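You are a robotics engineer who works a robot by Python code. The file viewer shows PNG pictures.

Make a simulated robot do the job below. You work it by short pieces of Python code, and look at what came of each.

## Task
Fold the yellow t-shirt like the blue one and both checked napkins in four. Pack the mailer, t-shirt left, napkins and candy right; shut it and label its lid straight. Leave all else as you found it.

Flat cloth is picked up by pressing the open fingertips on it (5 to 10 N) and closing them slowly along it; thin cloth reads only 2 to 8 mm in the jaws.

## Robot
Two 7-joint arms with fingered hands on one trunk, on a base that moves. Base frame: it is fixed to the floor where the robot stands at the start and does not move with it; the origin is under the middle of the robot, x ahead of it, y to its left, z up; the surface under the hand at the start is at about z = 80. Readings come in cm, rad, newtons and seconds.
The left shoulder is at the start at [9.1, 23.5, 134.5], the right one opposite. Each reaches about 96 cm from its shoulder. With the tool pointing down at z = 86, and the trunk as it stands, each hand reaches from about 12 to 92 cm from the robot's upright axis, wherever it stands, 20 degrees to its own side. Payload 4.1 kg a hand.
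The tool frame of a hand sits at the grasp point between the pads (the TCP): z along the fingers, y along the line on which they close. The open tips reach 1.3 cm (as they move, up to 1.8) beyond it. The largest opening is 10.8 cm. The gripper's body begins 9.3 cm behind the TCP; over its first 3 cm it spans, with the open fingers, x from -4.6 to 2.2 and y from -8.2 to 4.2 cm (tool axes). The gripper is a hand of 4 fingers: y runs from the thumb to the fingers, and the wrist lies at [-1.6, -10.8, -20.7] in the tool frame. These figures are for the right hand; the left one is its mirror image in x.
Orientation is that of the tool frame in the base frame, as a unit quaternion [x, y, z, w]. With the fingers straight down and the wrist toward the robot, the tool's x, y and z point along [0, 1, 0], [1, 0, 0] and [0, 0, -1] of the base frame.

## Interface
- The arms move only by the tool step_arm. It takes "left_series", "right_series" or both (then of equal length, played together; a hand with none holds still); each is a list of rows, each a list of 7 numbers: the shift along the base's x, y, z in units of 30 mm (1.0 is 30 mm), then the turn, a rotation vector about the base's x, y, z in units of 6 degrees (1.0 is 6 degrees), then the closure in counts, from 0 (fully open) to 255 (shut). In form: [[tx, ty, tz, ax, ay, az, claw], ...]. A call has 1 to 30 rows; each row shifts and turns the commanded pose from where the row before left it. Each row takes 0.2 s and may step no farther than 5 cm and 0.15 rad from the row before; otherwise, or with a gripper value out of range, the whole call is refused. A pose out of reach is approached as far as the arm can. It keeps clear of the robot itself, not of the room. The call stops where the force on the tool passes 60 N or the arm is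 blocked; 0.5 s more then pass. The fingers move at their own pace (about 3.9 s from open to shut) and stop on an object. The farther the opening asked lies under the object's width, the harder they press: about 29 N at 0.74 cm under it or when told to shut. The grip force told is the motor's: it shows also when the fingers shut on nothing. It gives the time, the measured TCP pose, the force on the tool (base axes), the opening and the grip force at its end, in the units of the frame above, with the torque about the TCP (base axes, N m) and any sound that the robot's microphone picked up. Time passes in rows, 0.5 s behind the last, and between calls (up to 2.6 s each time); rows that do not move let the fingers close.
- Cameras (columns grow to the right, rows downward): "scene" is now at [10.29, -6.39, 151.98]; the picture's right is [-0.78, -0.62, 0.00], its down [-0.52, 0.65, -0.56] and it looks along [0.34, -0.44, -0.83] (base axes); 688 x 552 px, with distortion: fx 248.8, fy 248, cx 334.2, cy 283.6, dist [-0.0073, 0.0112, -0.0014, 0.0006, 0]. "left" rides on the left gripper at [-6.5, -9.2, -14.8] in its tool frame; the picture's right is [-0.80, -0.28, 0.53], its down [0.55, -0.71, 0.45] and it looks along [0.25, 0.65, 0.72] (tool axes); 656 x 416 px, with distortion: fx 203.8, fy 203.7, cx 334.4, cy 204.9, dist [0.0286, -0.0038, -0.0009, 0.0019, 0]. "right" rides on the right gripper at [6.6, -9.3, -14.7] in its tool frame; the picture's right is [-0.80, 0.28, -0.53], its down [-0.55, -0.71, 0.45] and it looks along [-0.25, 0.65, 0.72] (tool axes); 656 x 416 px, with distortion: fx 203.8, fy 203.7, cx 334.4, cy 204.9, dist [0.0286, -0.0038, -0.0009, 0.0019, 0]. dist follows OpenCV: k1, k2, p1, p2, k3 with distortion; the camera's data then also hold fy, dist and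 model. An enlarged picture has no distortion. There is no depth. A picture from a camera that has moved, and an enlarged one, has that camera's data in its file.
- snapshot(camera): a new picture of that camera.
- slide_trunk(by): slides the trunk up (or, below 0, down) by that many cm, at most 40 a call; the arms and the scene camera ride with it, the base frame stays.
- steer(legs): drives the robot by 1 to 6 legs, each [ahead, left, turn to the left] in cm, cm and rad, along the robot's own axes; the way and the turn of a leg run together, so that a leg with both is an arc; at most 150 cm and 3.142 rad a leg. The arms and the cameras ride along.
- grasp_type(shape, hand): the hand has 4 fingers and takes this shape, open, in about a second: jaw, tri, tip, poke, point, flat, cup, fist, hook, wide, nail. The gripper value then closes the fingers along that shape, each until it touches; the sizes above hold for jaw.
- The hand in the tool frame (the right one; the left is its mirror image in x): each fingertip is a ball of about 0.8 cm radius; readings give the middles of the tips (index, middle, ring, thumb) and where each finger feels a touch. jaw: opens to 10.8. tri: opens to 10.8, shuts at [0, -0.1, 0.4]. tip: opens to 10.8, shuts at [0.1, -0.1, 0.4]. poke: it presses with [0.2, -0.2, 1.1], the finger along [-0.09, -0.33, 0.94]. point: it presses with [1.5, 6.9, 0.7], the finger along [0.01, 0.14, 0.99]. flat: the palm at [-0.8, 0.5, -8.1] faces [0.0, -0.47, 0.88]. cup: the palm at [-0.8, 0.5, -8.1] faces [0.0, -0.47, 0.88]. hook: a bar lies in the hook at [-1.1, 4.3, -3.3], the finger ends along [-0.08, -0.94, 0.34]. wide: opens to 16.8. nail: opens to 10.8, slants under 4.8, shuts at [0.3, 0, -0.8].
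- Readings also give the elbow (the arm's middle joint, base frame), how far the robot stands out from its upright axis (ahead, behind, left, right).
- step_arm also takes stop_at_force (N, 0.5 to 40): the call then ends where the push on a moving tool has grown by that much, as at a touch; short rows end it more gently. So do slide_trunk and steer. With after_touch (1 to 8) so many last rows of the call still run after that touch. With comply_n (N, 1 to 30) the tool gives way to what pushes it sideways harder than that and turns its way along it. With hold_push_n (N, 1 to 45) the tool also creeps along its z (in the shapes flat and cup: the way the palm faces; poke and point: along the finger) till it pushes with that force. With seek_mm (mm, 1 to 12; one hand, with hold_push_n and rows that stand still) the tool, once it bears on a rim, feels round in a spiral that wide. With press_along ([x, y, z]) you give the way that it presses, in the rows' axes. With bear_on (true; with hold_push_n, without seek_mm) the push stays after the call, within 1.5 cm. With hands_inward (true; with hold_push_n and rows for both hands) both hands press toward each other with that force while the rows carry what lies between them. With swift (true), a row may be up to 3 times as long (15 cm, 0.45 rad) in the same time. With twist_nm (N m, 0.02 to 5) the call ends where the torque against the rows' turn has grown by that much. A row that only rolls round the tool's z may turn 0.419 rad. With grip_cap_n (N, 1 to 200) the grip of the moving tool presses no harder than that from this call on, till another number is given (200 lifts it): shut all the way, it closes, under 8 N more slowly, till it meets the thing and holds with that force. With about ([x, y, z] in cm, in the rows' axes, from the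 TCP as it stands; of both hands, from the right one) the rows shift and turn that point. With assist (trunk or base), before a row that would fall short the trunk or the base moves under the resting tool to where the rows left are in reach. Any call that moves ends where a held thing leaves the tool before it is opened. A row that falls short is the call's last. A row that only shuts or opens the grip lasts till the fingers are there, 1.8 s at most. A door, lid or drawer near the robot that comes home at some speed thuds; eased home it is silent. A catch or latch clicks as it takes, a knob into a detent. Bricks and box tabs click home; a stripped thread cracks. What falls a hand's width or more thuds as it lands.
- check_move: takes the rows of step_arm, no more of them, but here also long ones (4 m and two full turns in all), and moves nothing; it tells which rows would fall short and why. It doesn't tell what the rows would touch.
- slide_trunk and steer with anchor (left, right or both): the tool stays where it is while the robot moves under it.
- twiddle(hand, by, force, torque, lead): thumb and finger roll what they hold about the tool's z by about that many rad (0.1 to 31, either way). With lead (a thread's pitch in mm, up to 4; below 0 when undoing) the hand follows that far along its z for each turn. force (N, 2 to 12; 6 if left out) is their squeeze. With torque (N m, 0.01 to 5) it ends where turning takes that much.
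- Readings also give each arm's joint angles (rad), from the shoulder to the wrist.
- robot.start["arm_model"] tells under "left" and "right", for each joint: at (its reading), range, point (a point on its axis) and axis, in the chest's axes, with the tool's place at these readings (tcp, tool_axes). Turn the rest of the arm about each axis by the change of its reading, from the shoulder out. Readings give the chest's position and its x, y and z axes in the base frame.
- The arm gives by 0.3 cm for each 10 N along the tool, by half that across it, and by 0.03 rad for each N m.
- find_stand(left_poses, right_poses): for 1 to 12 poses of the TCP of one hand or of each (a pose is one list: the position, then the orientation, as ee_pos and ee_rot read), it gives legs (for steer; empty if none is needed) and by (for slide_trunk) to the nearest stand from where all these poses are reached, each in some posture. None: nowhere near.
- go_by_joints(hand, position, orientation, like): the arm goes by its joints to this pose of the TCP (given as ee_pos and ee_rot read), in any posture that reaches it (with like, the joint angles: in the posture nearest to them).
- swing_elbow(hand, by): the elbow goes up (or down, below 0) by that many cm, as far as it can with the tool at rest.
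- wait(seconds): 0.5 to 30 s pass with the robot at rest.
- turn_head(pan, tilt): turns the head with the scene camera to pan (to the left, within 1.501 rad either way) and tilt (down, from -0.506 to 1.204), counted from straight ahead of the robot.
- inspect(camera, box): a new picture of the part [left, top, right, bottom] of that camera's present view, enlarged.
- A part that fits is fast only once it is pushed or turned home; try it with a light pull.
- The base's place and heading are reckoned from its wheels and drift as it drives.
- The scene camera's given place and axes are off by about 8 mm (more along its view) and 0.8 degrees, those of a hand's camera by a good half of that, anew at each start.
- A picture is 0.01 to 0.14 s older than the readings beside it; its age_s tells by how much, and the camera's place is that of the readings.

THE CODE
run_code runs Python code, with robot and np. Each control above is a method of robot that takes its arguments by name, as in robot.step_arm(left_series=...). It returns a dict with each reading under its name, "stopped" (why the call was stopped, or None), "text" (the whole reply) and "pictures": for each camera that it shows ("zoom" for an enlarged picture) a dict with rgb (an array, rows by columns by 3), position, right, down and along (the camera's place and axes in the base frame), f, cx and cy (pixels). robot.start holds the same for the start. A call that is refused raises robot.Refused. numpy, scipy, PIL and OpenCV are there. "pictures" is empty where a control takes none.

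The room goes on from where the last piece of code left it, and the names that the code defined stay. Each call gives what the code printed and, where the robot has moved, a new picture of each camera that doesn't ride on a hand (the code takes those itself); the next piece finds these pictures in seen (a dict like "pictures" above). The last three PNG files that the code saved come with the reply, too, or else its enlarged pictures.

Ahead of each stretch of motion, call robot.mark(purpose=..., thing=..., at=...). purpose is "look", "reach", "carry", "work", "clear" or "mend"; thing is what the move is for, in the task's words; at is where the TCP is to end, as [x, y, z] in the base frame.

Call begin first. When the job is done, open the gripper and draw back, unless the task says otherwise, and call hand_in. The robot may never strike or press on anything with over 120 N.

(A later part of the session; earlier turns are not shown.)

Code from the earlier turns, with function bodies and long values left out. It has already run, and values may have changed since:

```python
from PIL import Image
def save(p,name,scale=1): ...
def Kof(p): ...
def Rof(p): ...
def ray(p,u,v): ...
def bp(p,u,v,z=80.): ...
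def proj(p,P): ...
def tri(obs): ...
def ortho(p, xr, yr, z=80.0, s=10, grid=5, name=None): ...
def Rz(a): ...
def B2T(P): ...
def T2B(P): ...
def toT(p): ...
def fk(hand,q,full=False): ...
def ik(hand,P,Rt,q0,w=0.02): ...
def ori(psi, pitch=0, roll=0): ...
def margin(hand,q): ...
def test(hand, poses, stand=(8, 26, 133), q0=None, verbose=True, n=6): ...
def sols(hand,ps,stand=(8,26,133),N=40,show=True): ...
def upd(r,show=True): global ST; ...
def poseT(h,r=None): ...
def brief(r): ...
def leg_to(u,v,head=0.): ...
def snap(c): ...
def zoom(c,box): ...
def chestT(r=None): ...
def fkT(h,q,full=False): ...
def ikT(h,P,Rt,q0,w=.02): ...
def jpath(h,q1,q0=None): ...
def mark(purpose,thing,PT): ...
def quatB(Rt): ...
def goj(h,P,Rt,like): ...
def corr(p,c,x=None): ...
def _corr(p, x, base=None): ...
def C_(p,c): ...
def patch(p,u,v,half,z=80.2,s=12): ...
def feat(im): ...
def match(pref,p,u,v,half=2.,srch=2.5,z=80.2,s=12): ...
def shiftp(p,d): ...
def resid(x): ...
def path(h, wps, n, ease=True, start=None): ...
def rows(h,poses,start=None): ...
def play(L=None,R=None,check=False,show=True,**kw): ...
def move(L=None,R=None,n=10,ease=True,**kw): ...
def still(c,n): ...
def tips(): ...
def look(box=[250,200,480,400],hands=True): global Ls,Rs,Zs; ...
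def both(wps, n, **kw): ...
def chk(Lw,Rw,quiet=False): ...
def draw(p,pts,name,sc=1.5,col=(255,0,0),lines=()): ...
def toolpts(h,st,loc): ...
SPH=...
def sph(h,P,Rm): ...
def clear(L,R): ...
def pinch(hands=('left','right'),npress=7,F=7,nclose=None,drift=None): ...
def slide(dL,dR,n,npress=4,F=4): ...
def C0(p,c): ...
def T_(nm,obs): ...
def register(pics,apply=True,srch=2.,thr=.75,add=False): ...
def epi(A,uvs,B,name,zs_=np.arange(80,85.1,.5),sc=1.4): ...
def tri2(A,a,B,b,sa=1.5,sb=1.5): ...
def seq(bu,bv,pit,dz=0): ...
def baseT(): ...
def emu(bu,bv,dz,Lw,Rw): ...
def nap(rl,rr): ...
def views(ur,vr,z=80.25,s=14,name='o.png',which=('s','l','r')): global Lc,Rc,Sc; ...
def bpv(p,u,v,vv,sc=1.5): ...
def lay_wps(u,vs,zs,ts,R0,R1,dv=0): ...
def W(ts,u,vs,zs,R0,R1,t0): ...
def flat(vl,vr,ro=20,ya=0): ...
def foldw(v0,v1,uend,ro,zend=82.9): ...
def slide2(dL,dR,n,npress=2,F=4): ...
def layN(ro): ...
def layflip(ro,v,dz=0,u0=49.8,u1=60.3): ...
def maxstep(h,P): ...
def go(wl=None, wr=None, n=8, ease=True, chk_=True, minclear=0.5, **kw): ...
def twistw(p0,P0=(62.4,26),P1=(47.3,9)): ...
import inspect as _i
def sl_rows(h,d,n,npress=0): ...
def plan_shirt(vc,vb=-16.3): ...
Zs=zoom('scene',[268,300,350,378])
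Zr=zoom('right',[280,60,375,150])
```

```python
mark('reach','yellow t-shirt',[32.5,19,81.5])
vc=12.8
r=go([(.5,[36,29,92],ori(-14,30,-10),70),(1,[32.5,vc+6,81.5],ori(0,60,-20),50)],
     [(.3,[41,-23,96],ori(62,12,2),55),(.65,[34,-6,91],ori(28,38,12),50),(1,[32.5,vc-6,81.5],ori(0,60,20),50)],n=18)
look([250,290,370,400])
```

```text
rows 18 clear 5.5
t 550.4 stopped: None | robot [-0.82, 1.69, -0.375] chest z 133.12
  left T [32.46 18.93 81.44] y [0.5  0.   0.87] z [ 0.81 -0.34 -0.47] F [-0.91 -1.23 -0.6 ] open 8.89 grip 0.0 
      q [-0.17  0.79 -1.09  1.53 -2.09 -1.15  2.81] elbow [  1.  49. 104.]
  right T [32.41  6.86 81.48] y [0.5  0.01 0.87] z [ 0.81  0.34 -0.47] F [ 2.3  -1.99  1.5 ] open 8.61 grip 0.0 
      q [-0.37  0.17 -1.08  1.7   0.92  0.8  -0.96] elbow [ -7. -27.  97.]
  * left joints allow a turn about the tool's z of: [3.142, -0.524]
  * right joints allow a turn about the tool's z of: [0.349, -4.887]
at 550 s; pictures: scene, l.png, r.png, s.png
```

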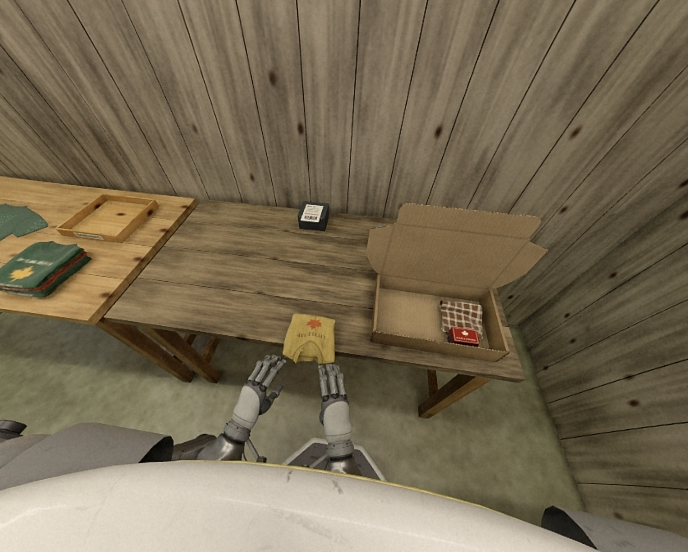

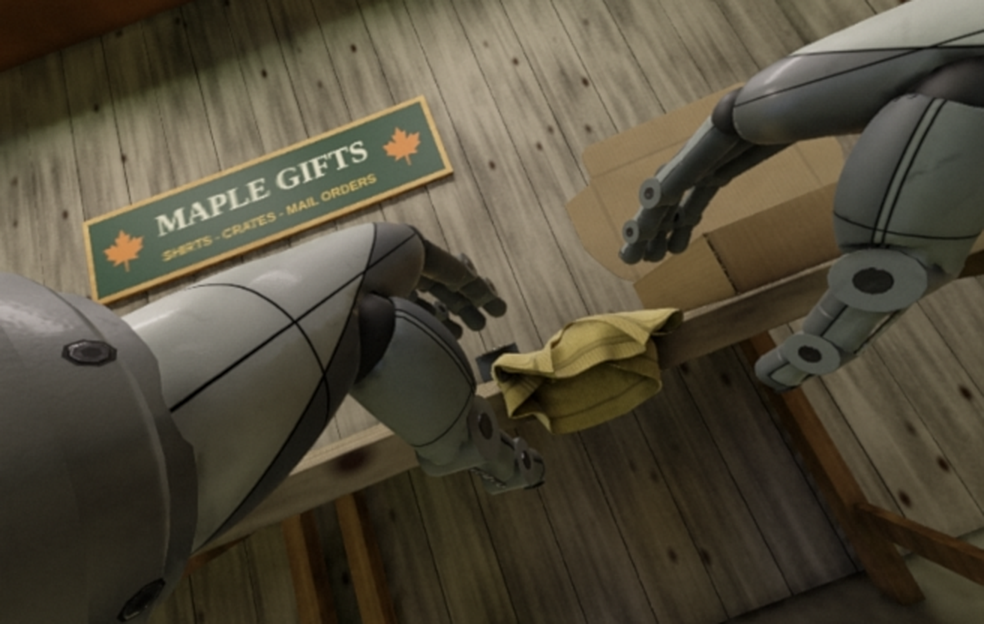

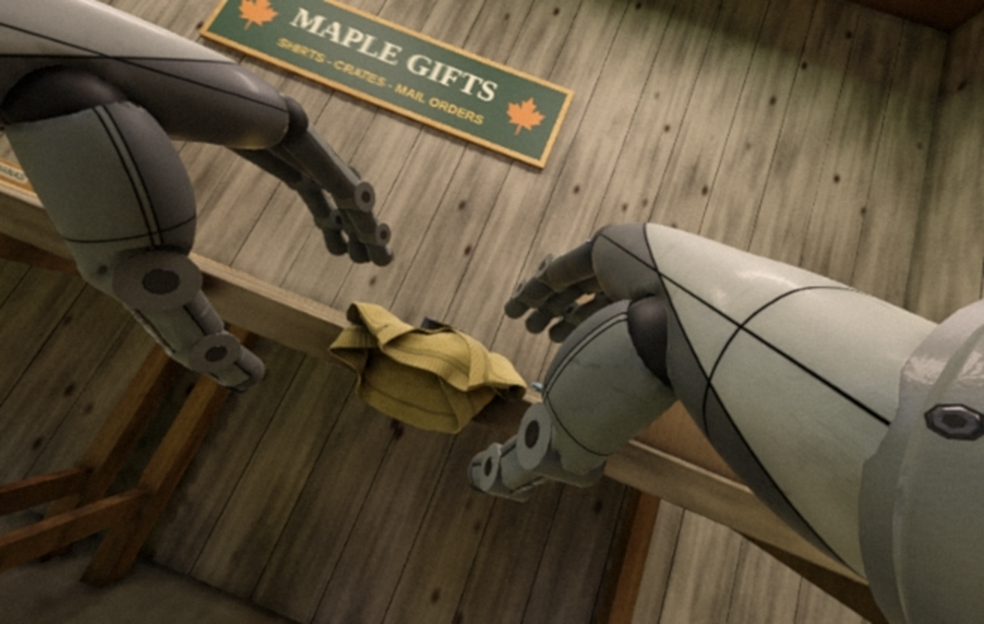

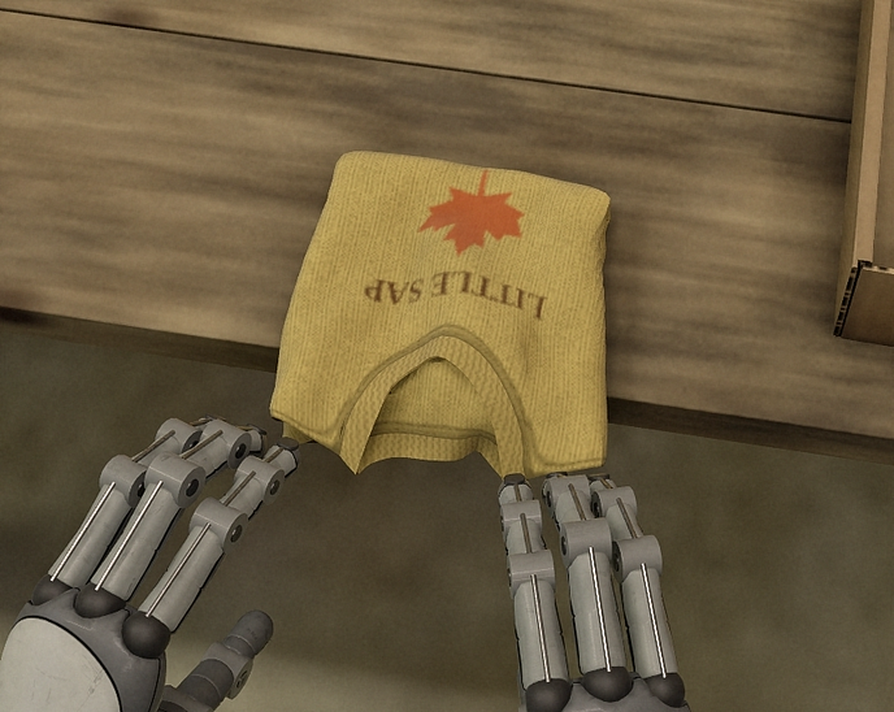

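```python
Zl=zoom('left',[315,185,470,305]);Zr=zoom('right',[205,185,365,305]);save(Zl,'l.png',1.5);save(Zr,'r.png',1.5)
Lz=C_(Zl,'left');Rzz=C_(Zr,'right')
```

```text
at 550 s; pictures: l.png, r.png
```

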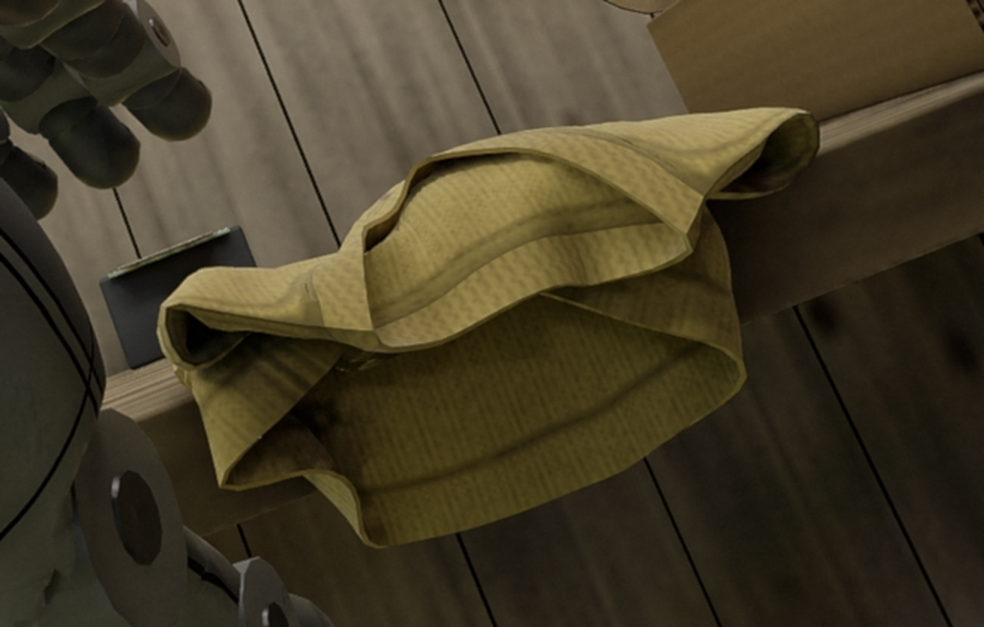

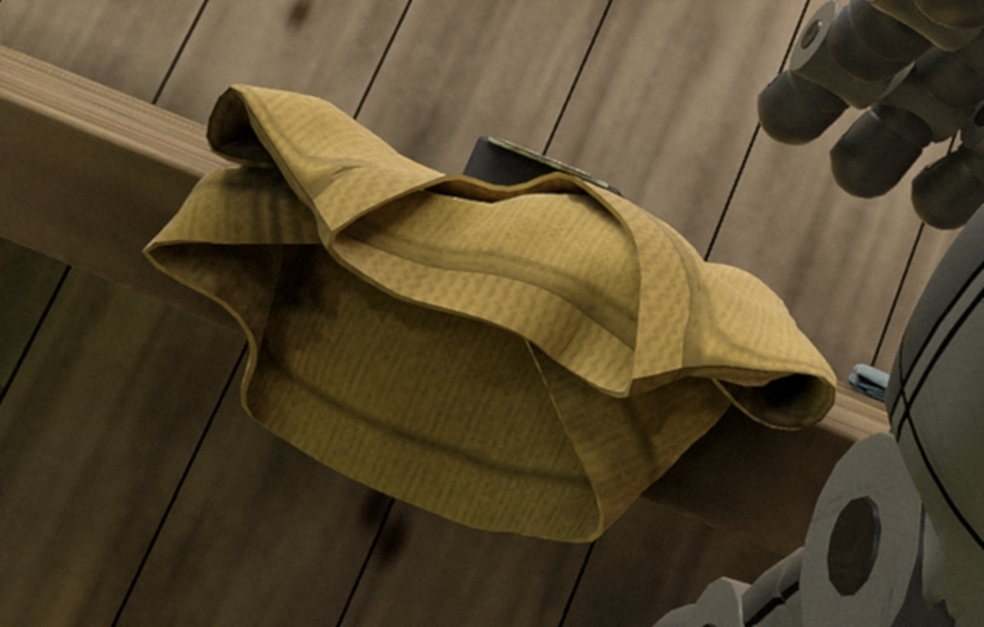

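```python
pts={'hemL_outer':((222,485),(146,250)),'hemL_low':((370,543),(247,410)),'hemR':((744,378),(600,538)),'collarL':((375,335),(328,235)),'collarR':((688,238),(630,392)),
'shL':((180,305),(236,88)),'shR':((812,115),(835,385)),'flapR_top':((545,295),(528,340))}
for k,(a,b) in pts.items(): print(k,tri2(Lz,a,Rzz,b))
# table edge
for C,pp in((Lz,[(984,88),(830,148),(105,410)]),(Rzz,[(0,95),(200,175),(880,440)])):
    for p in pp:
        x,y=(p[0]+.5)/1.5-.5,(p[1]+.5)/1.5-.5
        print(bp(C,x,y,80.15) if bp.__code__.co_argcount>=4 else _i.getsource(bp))
```

```text
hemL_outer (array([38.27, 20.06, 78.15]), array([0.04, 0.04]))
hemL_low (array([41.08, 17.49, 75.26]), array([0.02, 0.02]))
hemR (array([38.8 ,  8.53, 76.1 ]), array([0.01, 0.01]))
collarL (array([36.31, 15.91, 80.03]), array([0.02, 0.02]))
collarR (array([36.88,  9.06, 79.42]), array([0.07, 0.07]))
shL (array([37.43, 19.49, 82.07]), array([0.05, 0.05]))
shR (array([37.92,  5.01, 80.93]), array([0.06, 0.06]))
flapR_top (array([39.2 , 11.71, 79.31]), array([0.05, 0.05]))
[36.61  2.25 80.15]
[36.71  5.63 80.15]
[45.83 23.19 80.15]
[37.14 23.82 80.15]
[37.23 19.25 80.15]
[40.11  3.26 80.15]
at 550 s; pictures: none, as the robot has not moved
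```

```python
def tcp_for_thumb(h,T,Rm,c):
    sx=1 if h=='right' else -1
    t=np.array([sx*(-.7+.8*c/255),-(6.1-5.2*c/255),.3])
    return np.array(T,float)-Rm@t
RL=ori(0,72,-16);RR_=ori(0,72,27)
def wp(h,t,T,c,Rm=None):
    Rm=Rm if Rm is not None else (RL if h=='left' else RR_)
    return (t,tcp_for_thumb(h,T,Rm,c),Rm,c)
vl,vr=17.0,9.7
WL=[wp('left',.55,[35.5,vl+.3,73.7],5),wp('left',1,[42.5,vl,73.7],5)]
WR=[wp('right',.55,[35.5,vr-.3,73.9],5),wp('right',1,[42.0,vr,73.9],5)]
L=path('left',WL,10);R=path('right',WR,10)
print(clear(L,R));play(L,R,check=True)
for w in WL+WR: print(np.round(w[1],1))
```

```text
[4.8 3.8 2.8 1.9 1.3 1.1 0.9 0.7 0.7 0.7]
every row is in reach
left fingertips at the last pose, as now bent (base frame): [[48.2, -2.1, 84.3], [49.2, -0.5, 84.2], [50.0, 1.1, 84.2], [46.0, 0.4, 74.6]]
right fingertips at the last pose, as now bent (base frame): [[45.8, -5.8, 84.7], [46.0, -7.7, 84.3], [45.7, -9.4, 84.2], [42.9, -6.1, 74.8]]
[36.9 16.7 79.6]
[43.9 16.4 79.6]
[36.8  9.9 79.8]
[43.3 10.2 79.8]
at 550 s; pictures: scene
```

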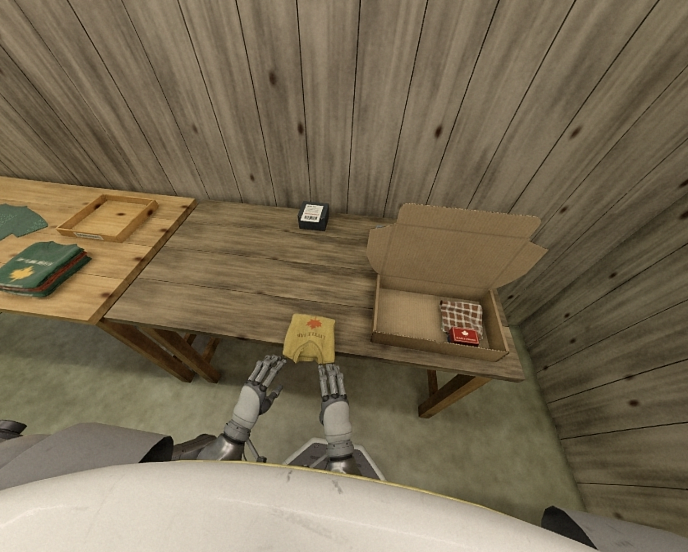

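```python
vl,vr=17.2,9.6
WL=[wp('left',.55,[35.5,vl+.3,73.7],5),wp('left',1,[42.4,vl,73.7],5)]
WR=[wp('right',.55,[35.5,vr-.3,73.9],5),wp('right',1,[41.8,vr,74.0],5)]
mark('reach','yellow t-shirt',WL[-1][1])
r=go(WL,WR,n=11)
look([260,290,360,400])
```

```text
rows 11 clear 1.0
t 553.1 stopped: None | robot [-0.82, 1.69, -0.375] chest z 133.13
  left T [43.91 16.61 79.57] y [ 0.31 -0.    0.95] z [ 0.91 -0.28 -0.3 ] F [-1.26 -1.15 -2.5 ] open 10.61 grip 0.0 
      q [ 0.04  0.57 -1.04  1.17 -2.16 -1.26  2.87] elbow [ 9. 43. 99.]
  right T [43.18 10.04 79.83] y [ 0.31 -0.01  0.95] z [ 0.85  0.46 -0.27] F [ 2.21 -1.48  0.4 ] open 10.53 grip 0.1 
      q [ 0.    0.09 -1.15  1.26  0.86  1.04 -0.65] elbow [  7. -24.  95.]
  * left joints allow a turn about the tool's z of: [2.967, -0.349]
  * right joints allow a turn about the tool's z of: [1.047, -5.76]
at 553 s; pictures: scene, l.png, r.png, s.png
```

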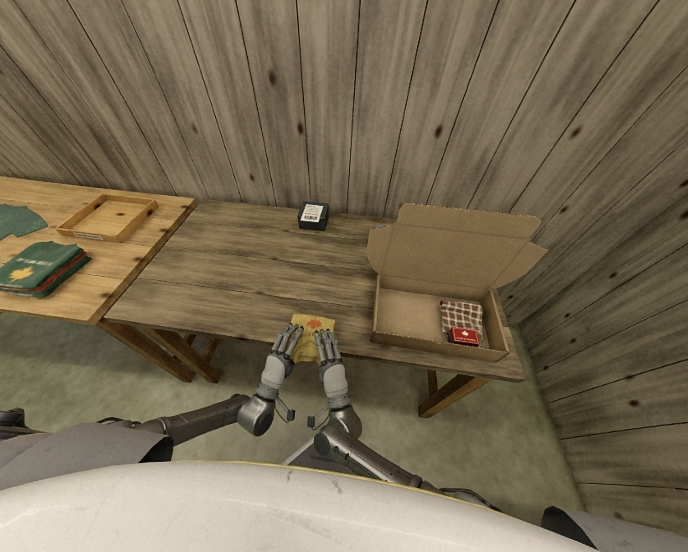

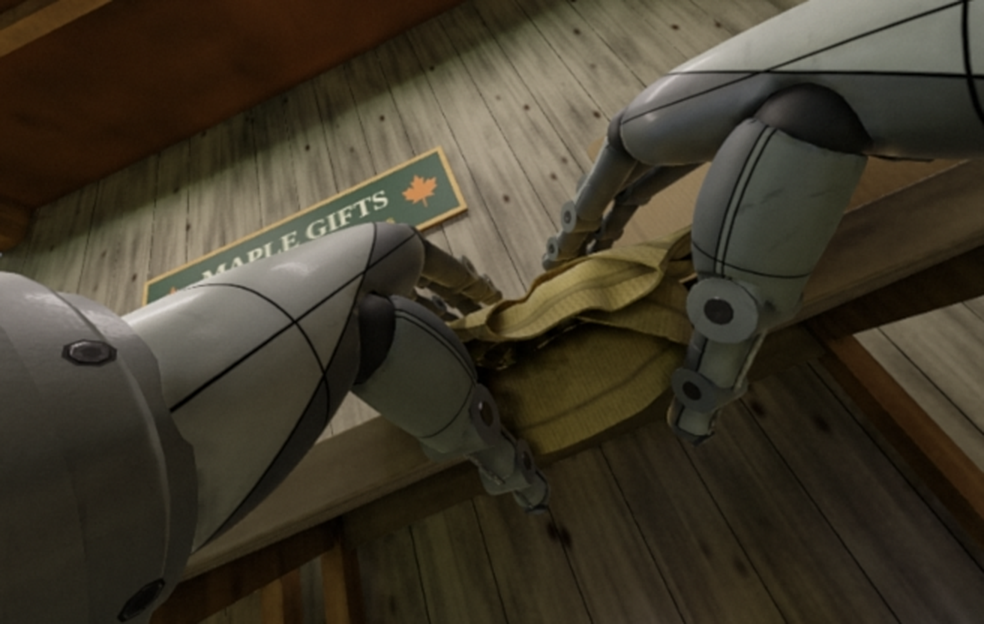

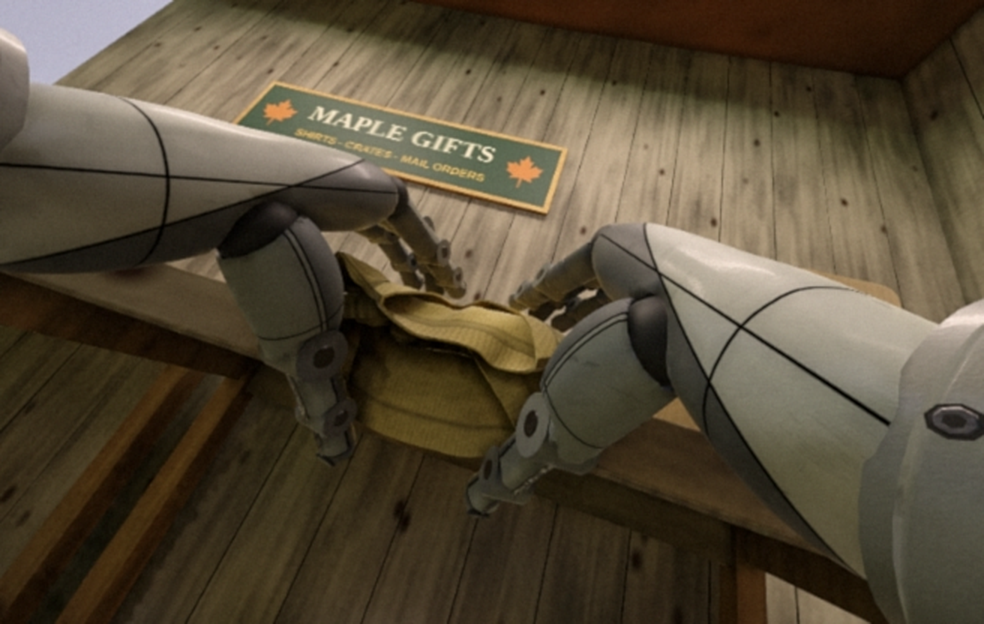

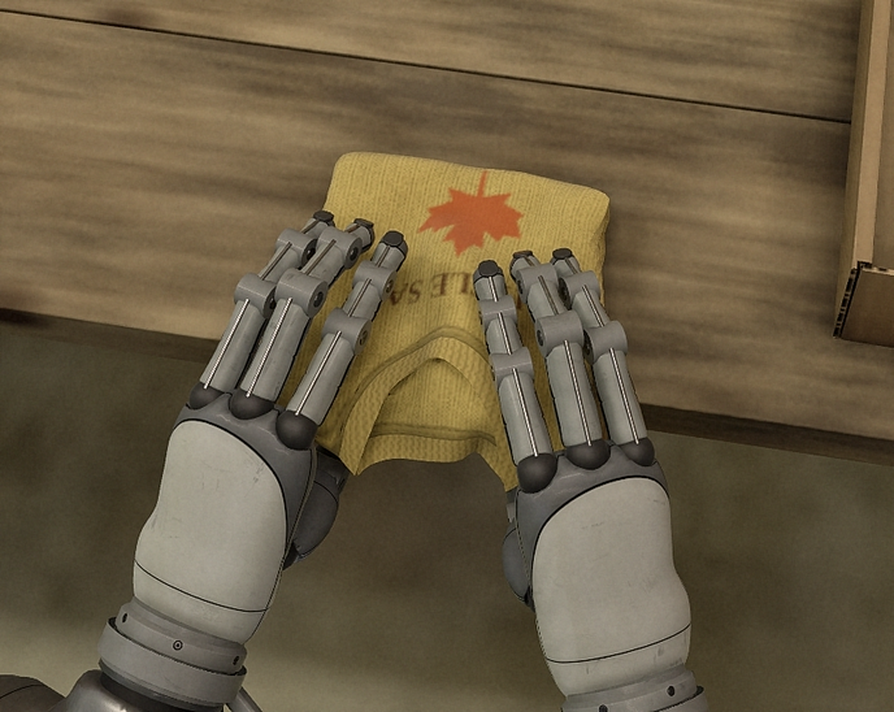

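```python
vl,vr=17.1,9.9
WL=[wp('left',.15,[43.3,vl,73.9],5),wp('left',.33,[42.5,vl,75.5],30),wp('left',.52,[41.1,vl,76.3],65),wp('left',1,[40.9,vl,79.6],150)]
WR=[wp('right',.15,[42.1,vr,74.2],5),wp('right',.33,[41.7,vr,75.4],30),wp('right',.52,[41.0,vr,76.4],65),wp('right',1,[40.8,vr,79.6],150)]
mark('reach','yellow t-shirt',WL[-1][1])
r=go(WL,WR,n=16,ease=False,stop_at_force=12,minclear=.4)
look([260,290,360,400])
```

```text
rows 16 clear 0.8
t 557.1 stopped: None | robot [-0.82, 1.69, -0.375] chest z 133.13
  left T [41.56 16.92 82.61] y [0.31 0.   0.95] z [ 0.91 -0.27 -0.3 ] F [-1.06 -2.47 -2.1 ] open 4.6 grip 0.0 
      q [-0.02  0.64 -1.04  1.34 -2.13 -1.24  2.78] elbow [  6.  45. 101.]
  right T [41.34  9.92 82.58] y [0.31 0.   0.95] z [ 0.85  0.45 -0.27] F [ 1.86 -2.49 -0.5 ] open 4.6 grip 0.0 
      q [-0.07  0.12 -1.13  1.42  0.84  0.96 -0.73] elbow [  4. -25.  95.]
  * left joints allow a turn about the tool's z of: [2.967, -0.524]
  * right joints allow a turn about the tool's z of: [1.047, -5.411]
at 557 s; pictures: scene, l.png, r.png, s.png
```

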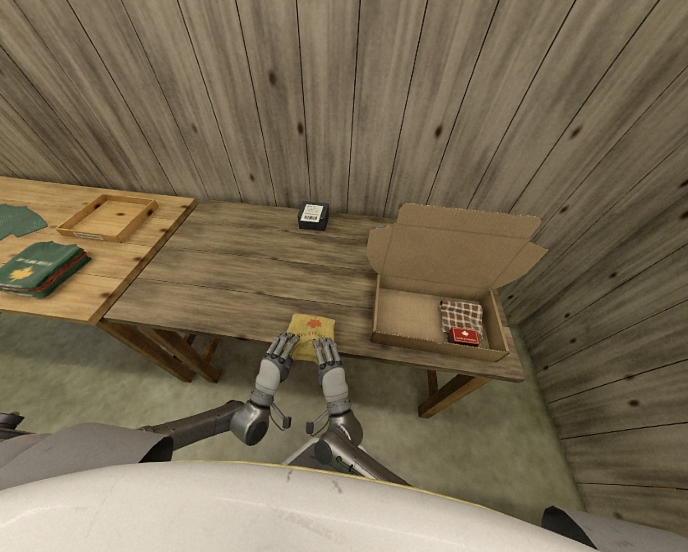

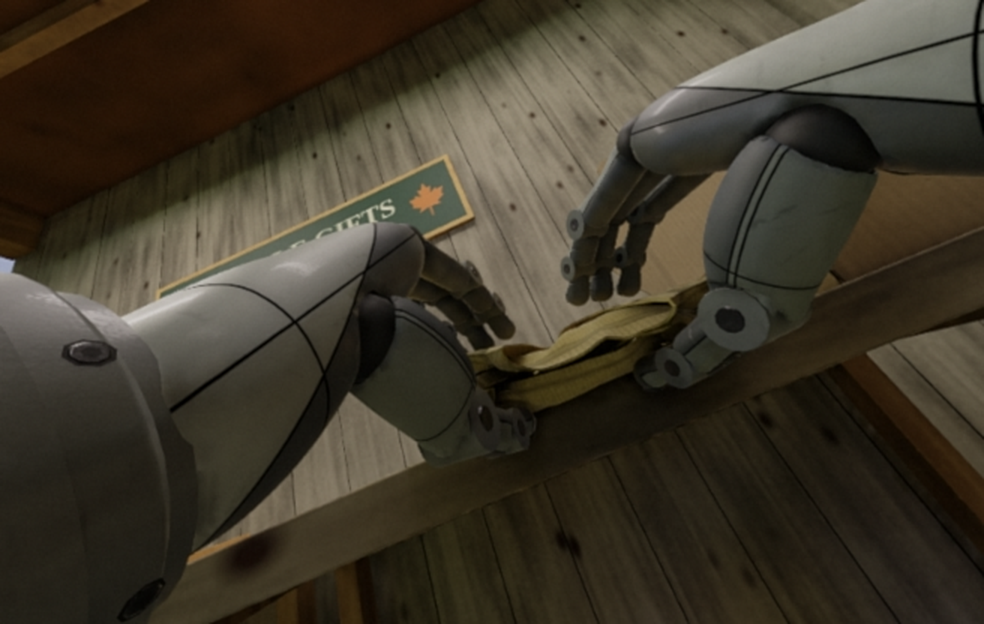

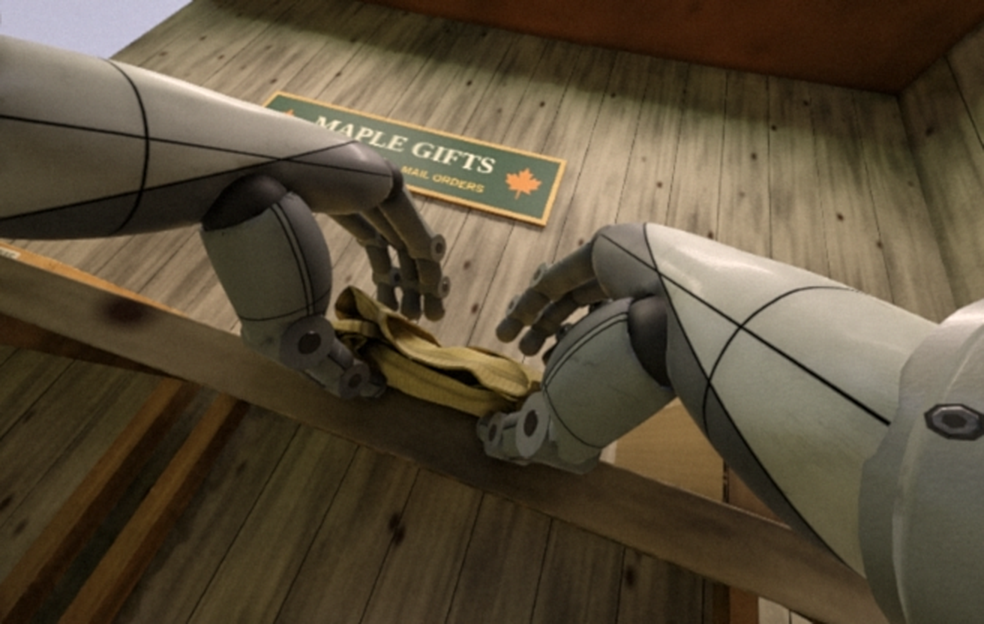

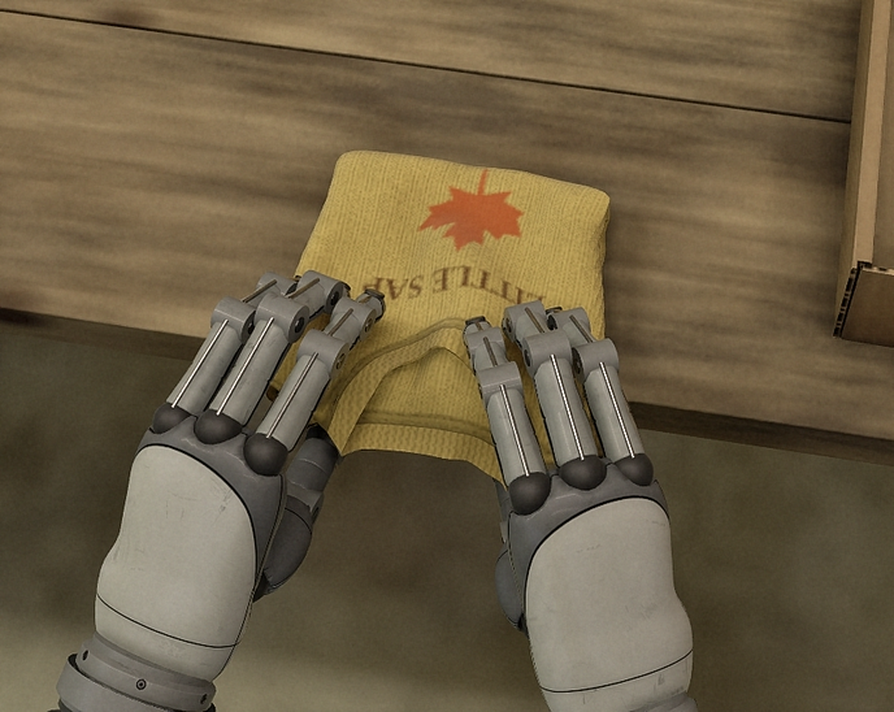

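```python
Zl=zoom('left',[380,170,500,280]);Zr=zoom('right',[195,175,315,285]);save(Zl,'l.png',1.5);save(Zr,'r.png',1.5)
Lz=C_(Zl,'left');Rzz=C_(Zr,'right')
```

```text
at 557 s; pictures: l.png, r.png
```

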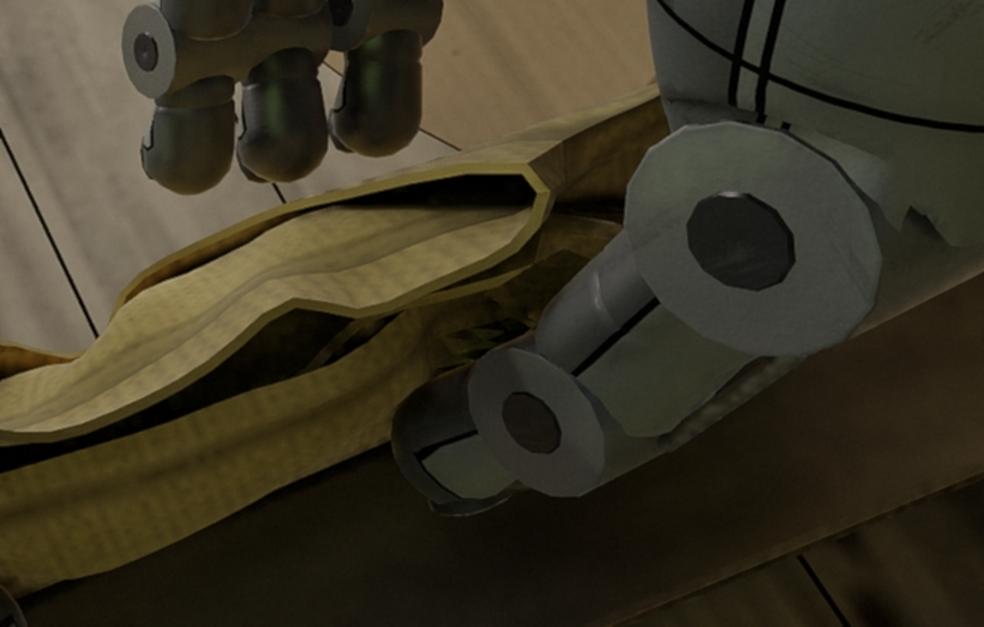

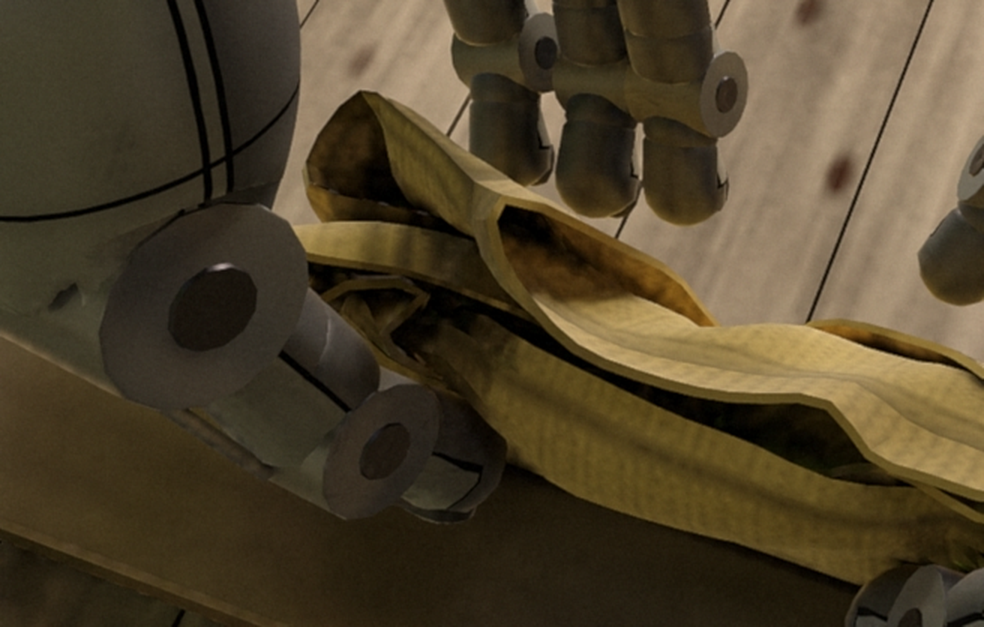

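```python
WL=[wp('left',1,[41.0,vl,80.1],215)];WR=[wp('right',1,[40.9,vr,80.1],215)]
mark('reach','yellow t-shirt',WL[-1][1])
r=go(WL,WR,n=7,ease=False,minclear=.4,grip_cap_n=15)
r=play(still(255,2),None,grip_cap_n=15,show=False);print(r['stopped'])
r=play(None,still(255,2),grip_cap_n=15)
tips()
look([260,290,360,400])
```

```text
rows 7 clear 1.4
t 559.3 stopped: None | robot [-0.82, 1.69, -0.375] chest z 133.13
  left T [41.22 17.22 81.78] y [0.31 0.   0.95] z [ 0.92 -0.27 -0.3 ] F [-0.13 -2.1  -0.8 ] open 2.08 grip 14.4 
      q [-0.02  0.63 -1.05  1.31 -2.14 -1.26  2.81] elbow [  6.  45. 101.]
  right T [41.16  9.83 81.9 ] y [0.3  0.   0.95] z [ 0.85  0.45 -0.27] F [ 2.58 -1.87  0.2 ] open 1.92 grip 13.6 
      q [-0.06  0.12 -1.14  1.39  0.83  0.98 -0.71] elbow [  5. -25.  95.]
  * left joints allow a turn about the tool's z of: [2.967, -0.524]
  * right joints allow a turn about the tool's z of: [1.222, -5.411]
None
t 561.5 stopped: None | robot [-0.82, 1.69, -0.375] chest z 133.13
  left T [41.23 17.22 81.79] y [0.31 0.   0.95] z [ 0.92 -0.27 -0.3 ] F [-0.35 -2.08 -0.7 ] open 1.3 grip 15.0 
      q [-0.02  0.63 -1.05  1.31 -2.14 -1.26  2.8 ] elbow [  6.  45. 101.]
  right T [41.16  9.83 81.91] y [0.3  0.   0.95] z [ 0.85  0.45 -0.27] F [ 2.38 -2.17  0.3 ] open 1.04 grip 14.6 
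      q [-0.06  0.12 -1.14  1.39  0.83  0.98 -0.71] elbow [  5. -25.  95.]
  * right joints allow a turn about the tool's z of: [1.222, -5.411]
left 1.3 [[-0.94, 1.31, 0.27], [1.01, 1.25, 0.44], [2.72, 0.94, 0.1], [-0.12, -0.87, 0.09]]
right 1.04 [[0.94, 1.09, 0.36], [-1.05, 1.36, 0.4], [-2.8, 0.87, 0.07], [0.12, -1.1, 0.19]]
at 562 s; pictures: scene, l.png, r.png, s.png
```

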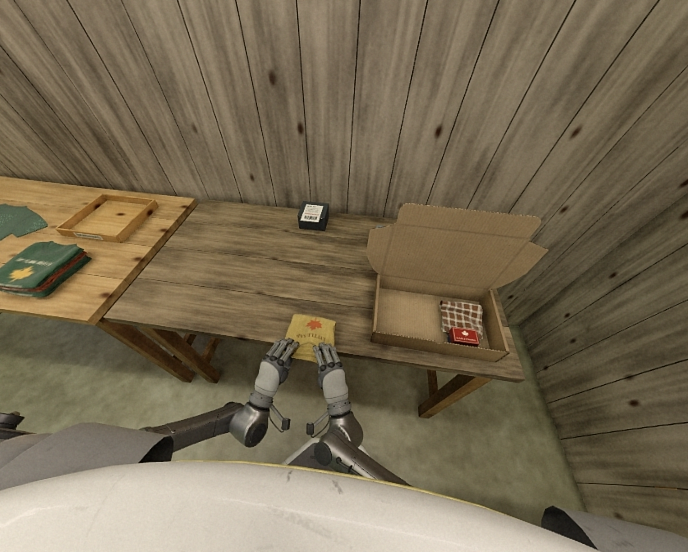

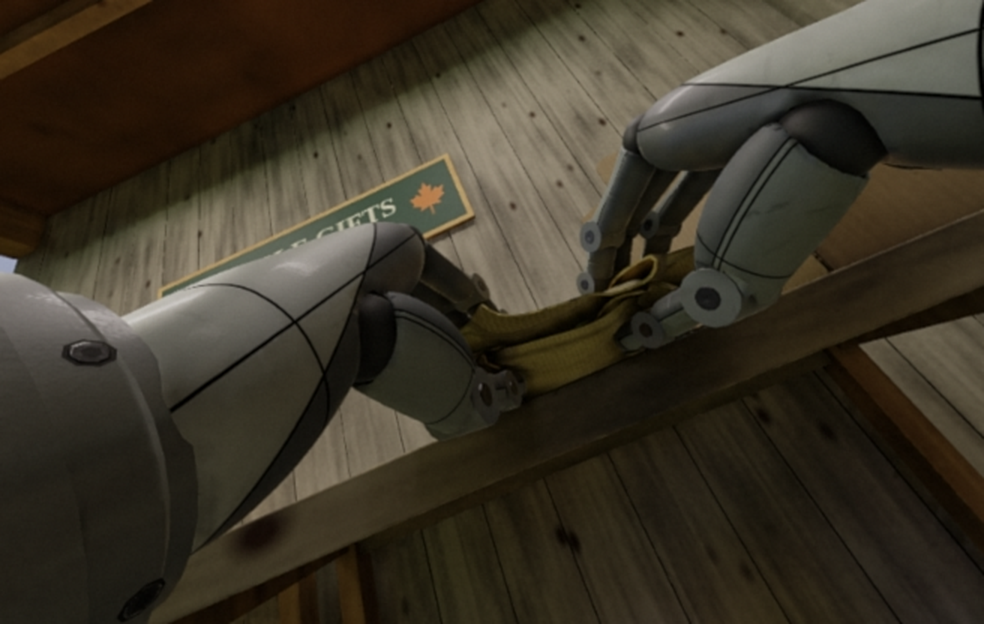

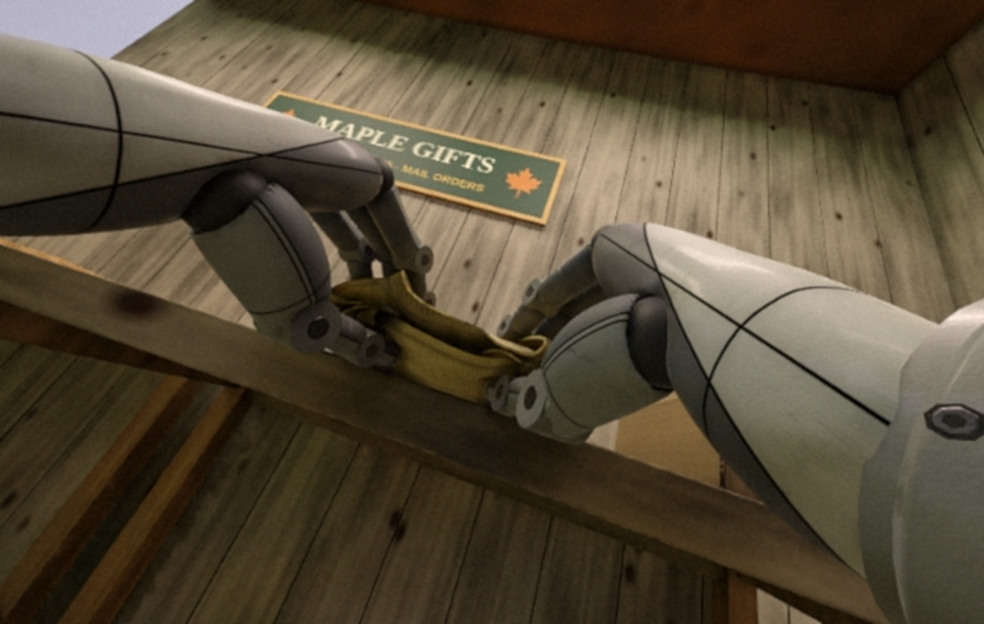

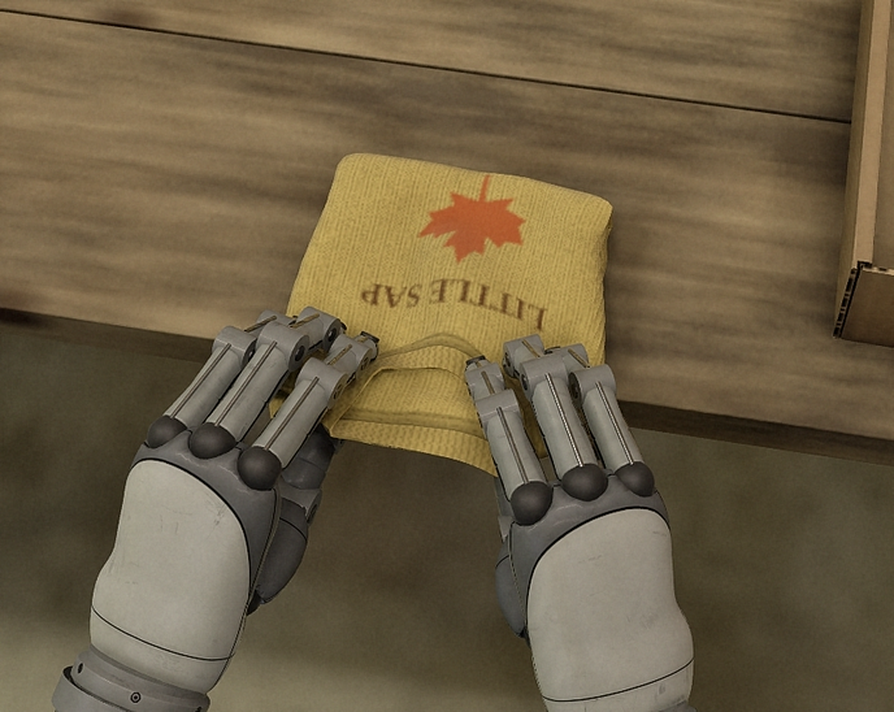

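```python
def both(t,u,vc,z,p,c=255,dl=3.9,dr=-3.5,rl=-16,rr=27):
    return (t,[u,vc+dl,z],ori(0,p,rl),c),(t,[u,vc+dr,z],ori(0,p,rr),c)
def go2(ws,n,**kw):
    return go([w[0] for w in ws],[w[1] for w in ws],n=n,**kw)
mark('carry','yellow t-shirt',[53,11,101.5])
r=go2([both(.35,43.5,13.3,89,52),both(.7,49,13,96,27),both(1,53,8,101.5,14)],16,minclear=.4)
tips()
look([260,260,420,400])
```

```text
rows 16 clear 1.7
Traceback (most recent call last):
  File "code190", line 6, in <module>
    r=go2([both(.35,43.5,13.3,89,52),both(.7,49,13,96,27),both(1,53,8,101.5,14)],16,minclear=.4)
  File "code190", line 4, in go2
    return go([w[0] for w in ws],[w[1] for w in ws],n=n,**kw)
  File "code153", line 19, in go
    if 'every row is in reach' not in t: raise Exception(t)
                                         ^^^^^^^^^^^^^^^^^^
Exception: right hand would fall short: row 11, 12, 13, 14, 15, 16 (row 11: joint 5 at its end (1 is at the shoulder); short by 0.6 cm and 0.035 rad; another posture of the arm reaches the last pose; with assist the robot looks for a place from which the rows are in reach)
left fingertips at the last pose, as now bent (base frame): [[54.3, -9.4, 101.8], [55.1, -7.8, 101.2], [55.6, -6.1, 101.0], [52.7, -7.8, 101.3]]
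right fingertips at the last pose, as now bent (base frame): [[52.2, -14.6, 101.7], [52.0, -16.2, 101.0], [51.1, -17.7, 100.3], [50.1, -14.5, 101.1]]
at 562 s; pictures: scene
```

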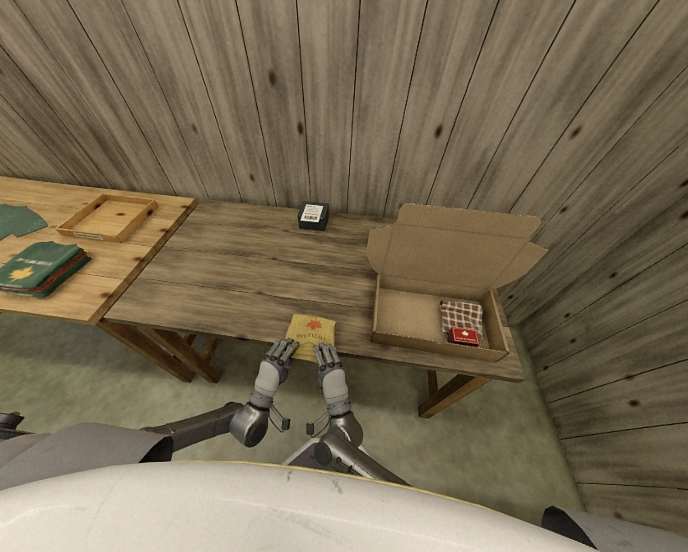

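```python
am=robot.start['arm_model']['right'];print([j['range'] for j in (am['joints'] if isinstance(am,dict) and 'joints' in am else am)] if True else '')
def test(ws,n=30):
    L=path('left',[w[0] for w in ws],n);R=path('right',[w[1] for w in ws],n)
    t=robot.check_move(left_series=rows('left',L),right_series=rows('right',R))['text']
    print('  clear',clear(L,R).min(),' | '.join(l for l in t.split('\n') if 'fingertips at' not in l)[:260])
for p1,p2,p3 in((45,30,30),(45,20,20),(45,10,10),(40,10,25),(55,40,35)):
    print(p1,p2,p3)
    test([both(.15,43.5,13.3,89,60),both(.3,48,11,100,p1),both(.55,58,-16.3,102,p1),both(.7,63,-16.3,96,p2),both(1,55.5,-16.3,84,p3)])
```

```text
Traceback (most recent call last):
  File "code191", line 1, in <module>
    am=robot.start['arm_model']['right'];print([j['range'] for j in (am['joints'] if isinstance(am,dict) and 'joints' in am else am)] if True else '')
                                                ~^^^^^^^^^
TypeError: string indices must be integers, not 'str'
at 562 s; pictures: none, as the robot has not moved
```

```python
print(am)
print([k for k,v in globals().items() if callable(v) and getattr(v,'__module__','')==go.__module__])
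def test(ws,n=30):
    L=path('left',[w[0] for w in ws],n);R=path('right',[w[1] for w in ws],n)
    t=robot.check_move(left_series=rows('left',L),right_series=rows('right',R))['text']
    print('  clear',clear(L,R).min(),' | '.join(l for l in t.split('\n') if 'fingertips at' not in l)[:260])
for p1,p2,p3 in((45,30,30),(45,20,20),(45,10,10),(40,10,25),(55,40,35)):
    print(p1,p2,p3)
    test([both(.15,43.5,13.3,89,60),both(.3,48,11,100,p1),both(.55,58,-16.3,102,p1),both(.7,63,-16.3,96,p2),both(1,55.5,-16.3,84,p3)])
```

```text
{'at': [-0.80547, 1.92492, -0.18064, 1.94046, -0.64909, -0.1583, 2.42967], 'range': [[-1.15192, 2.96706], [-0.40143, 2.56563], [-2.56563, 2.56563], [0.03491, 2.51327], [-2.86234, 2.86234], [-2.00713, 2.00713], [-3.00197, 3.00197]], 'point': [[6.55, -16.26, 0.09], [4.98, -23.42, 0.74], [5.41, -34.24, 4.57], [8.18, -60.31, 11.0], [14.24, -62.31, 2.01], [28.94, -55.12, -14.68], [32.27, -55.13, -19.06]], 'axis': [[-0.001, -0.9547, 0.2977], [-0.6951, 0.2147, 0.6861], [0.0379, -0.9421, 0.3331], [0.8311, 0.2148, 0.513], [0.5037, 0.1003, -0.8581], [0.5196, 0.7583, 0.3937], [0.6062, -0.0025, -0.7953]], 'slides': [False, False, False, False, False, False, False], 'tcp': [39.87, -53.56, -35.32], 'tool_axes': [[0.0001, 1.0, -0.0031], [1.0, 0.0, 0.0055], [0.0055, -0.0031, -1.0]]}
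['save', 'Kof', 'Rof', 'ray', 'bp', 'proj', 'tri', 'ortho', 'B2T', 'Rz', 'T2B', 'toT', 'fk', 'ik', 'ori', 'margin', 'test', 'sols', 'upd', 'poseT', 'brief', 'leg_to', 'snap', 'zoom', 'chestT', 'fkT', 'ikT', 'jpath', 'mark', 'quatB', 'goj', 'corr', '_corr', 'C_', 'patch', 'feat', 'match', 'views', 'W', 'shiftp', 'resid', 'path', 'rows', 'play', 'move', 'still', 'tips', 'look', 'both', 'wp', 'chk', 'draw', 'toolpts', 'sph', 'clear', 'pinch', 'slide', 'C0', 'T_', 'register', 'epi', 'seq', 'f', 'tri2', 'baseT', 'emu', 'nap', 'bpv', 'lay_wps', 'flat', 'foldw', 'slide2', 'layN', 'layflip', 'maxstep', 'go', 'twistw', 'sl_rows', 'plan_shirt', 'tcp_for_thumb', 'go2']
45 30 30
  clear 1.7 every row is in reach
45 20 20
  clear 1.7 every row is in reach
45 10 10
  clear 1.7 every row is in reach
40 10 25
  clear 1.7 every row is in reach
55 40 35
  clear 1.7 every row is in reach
at 565 s; pictures: scene
```

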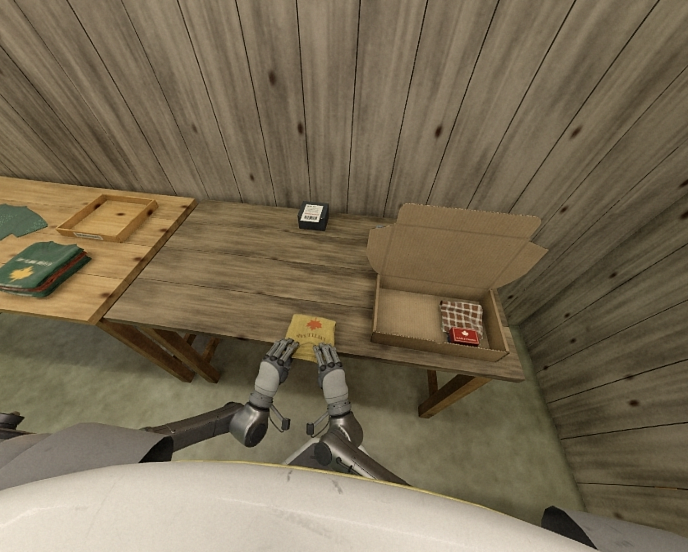

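```python
mark('carry','yellow t-shirt',[50,10,100.5])
r=go2([both(.4,43.8,13.3,89,60),both(.8,48,11.5,98,47),both(1,50,7,100.5,45)],12,minclear=.4)
tips()
look([260,260,420,400])
```

```text
rows 12 clear 1.7
t 569.2 stopped: None | robot [-0.82, 1.69, -0.375] chest z 133.12
  left T [ 49.95  10.8  100.48] y [ 0.7  -0.    0.71] z [ 0.68 -0.28 -0.68] F [ 0.07 -0.19 -1.3 ] open 0.83 grip 15.0 
      q [ 0.07  0.66 -0.94  2.14 -0.95 -0.86  1.61] elbow [ 10.  46. 102.]
  right T [ 50.13   3.45 100.41] y [0.71 0.   0.71] z [ 0.63  0.46 -0.63] F [ 0.93 -1.24  0.8 ] open 0.86 grip 15.4 
      q [ 0.31  0.53 -0.91  2.27  2.57  0.97 -1.77] elbow [ 20. -40. 101.]
  * left joints allow a turn about the tool's z of: [3.84, -0.873]
  * right joints allow a turn about the tool's z of: [1.222, -3.142]
left 0.83 [[-0.92, 1.19, 0.29], [1.0, 1.16, 0.39], [2.69, 0.63, 0.12], [-0.04, -1.06, 0.33]]
right 0.86 [[0.84, 1.05, 0.39], [-1.0, 1.16, 0.38], [-2.79, 0.7, 0.08], [0.05, -1.02, 0.37]]
at 570 s; pictures: scene, l.png, r.png, s.png
```

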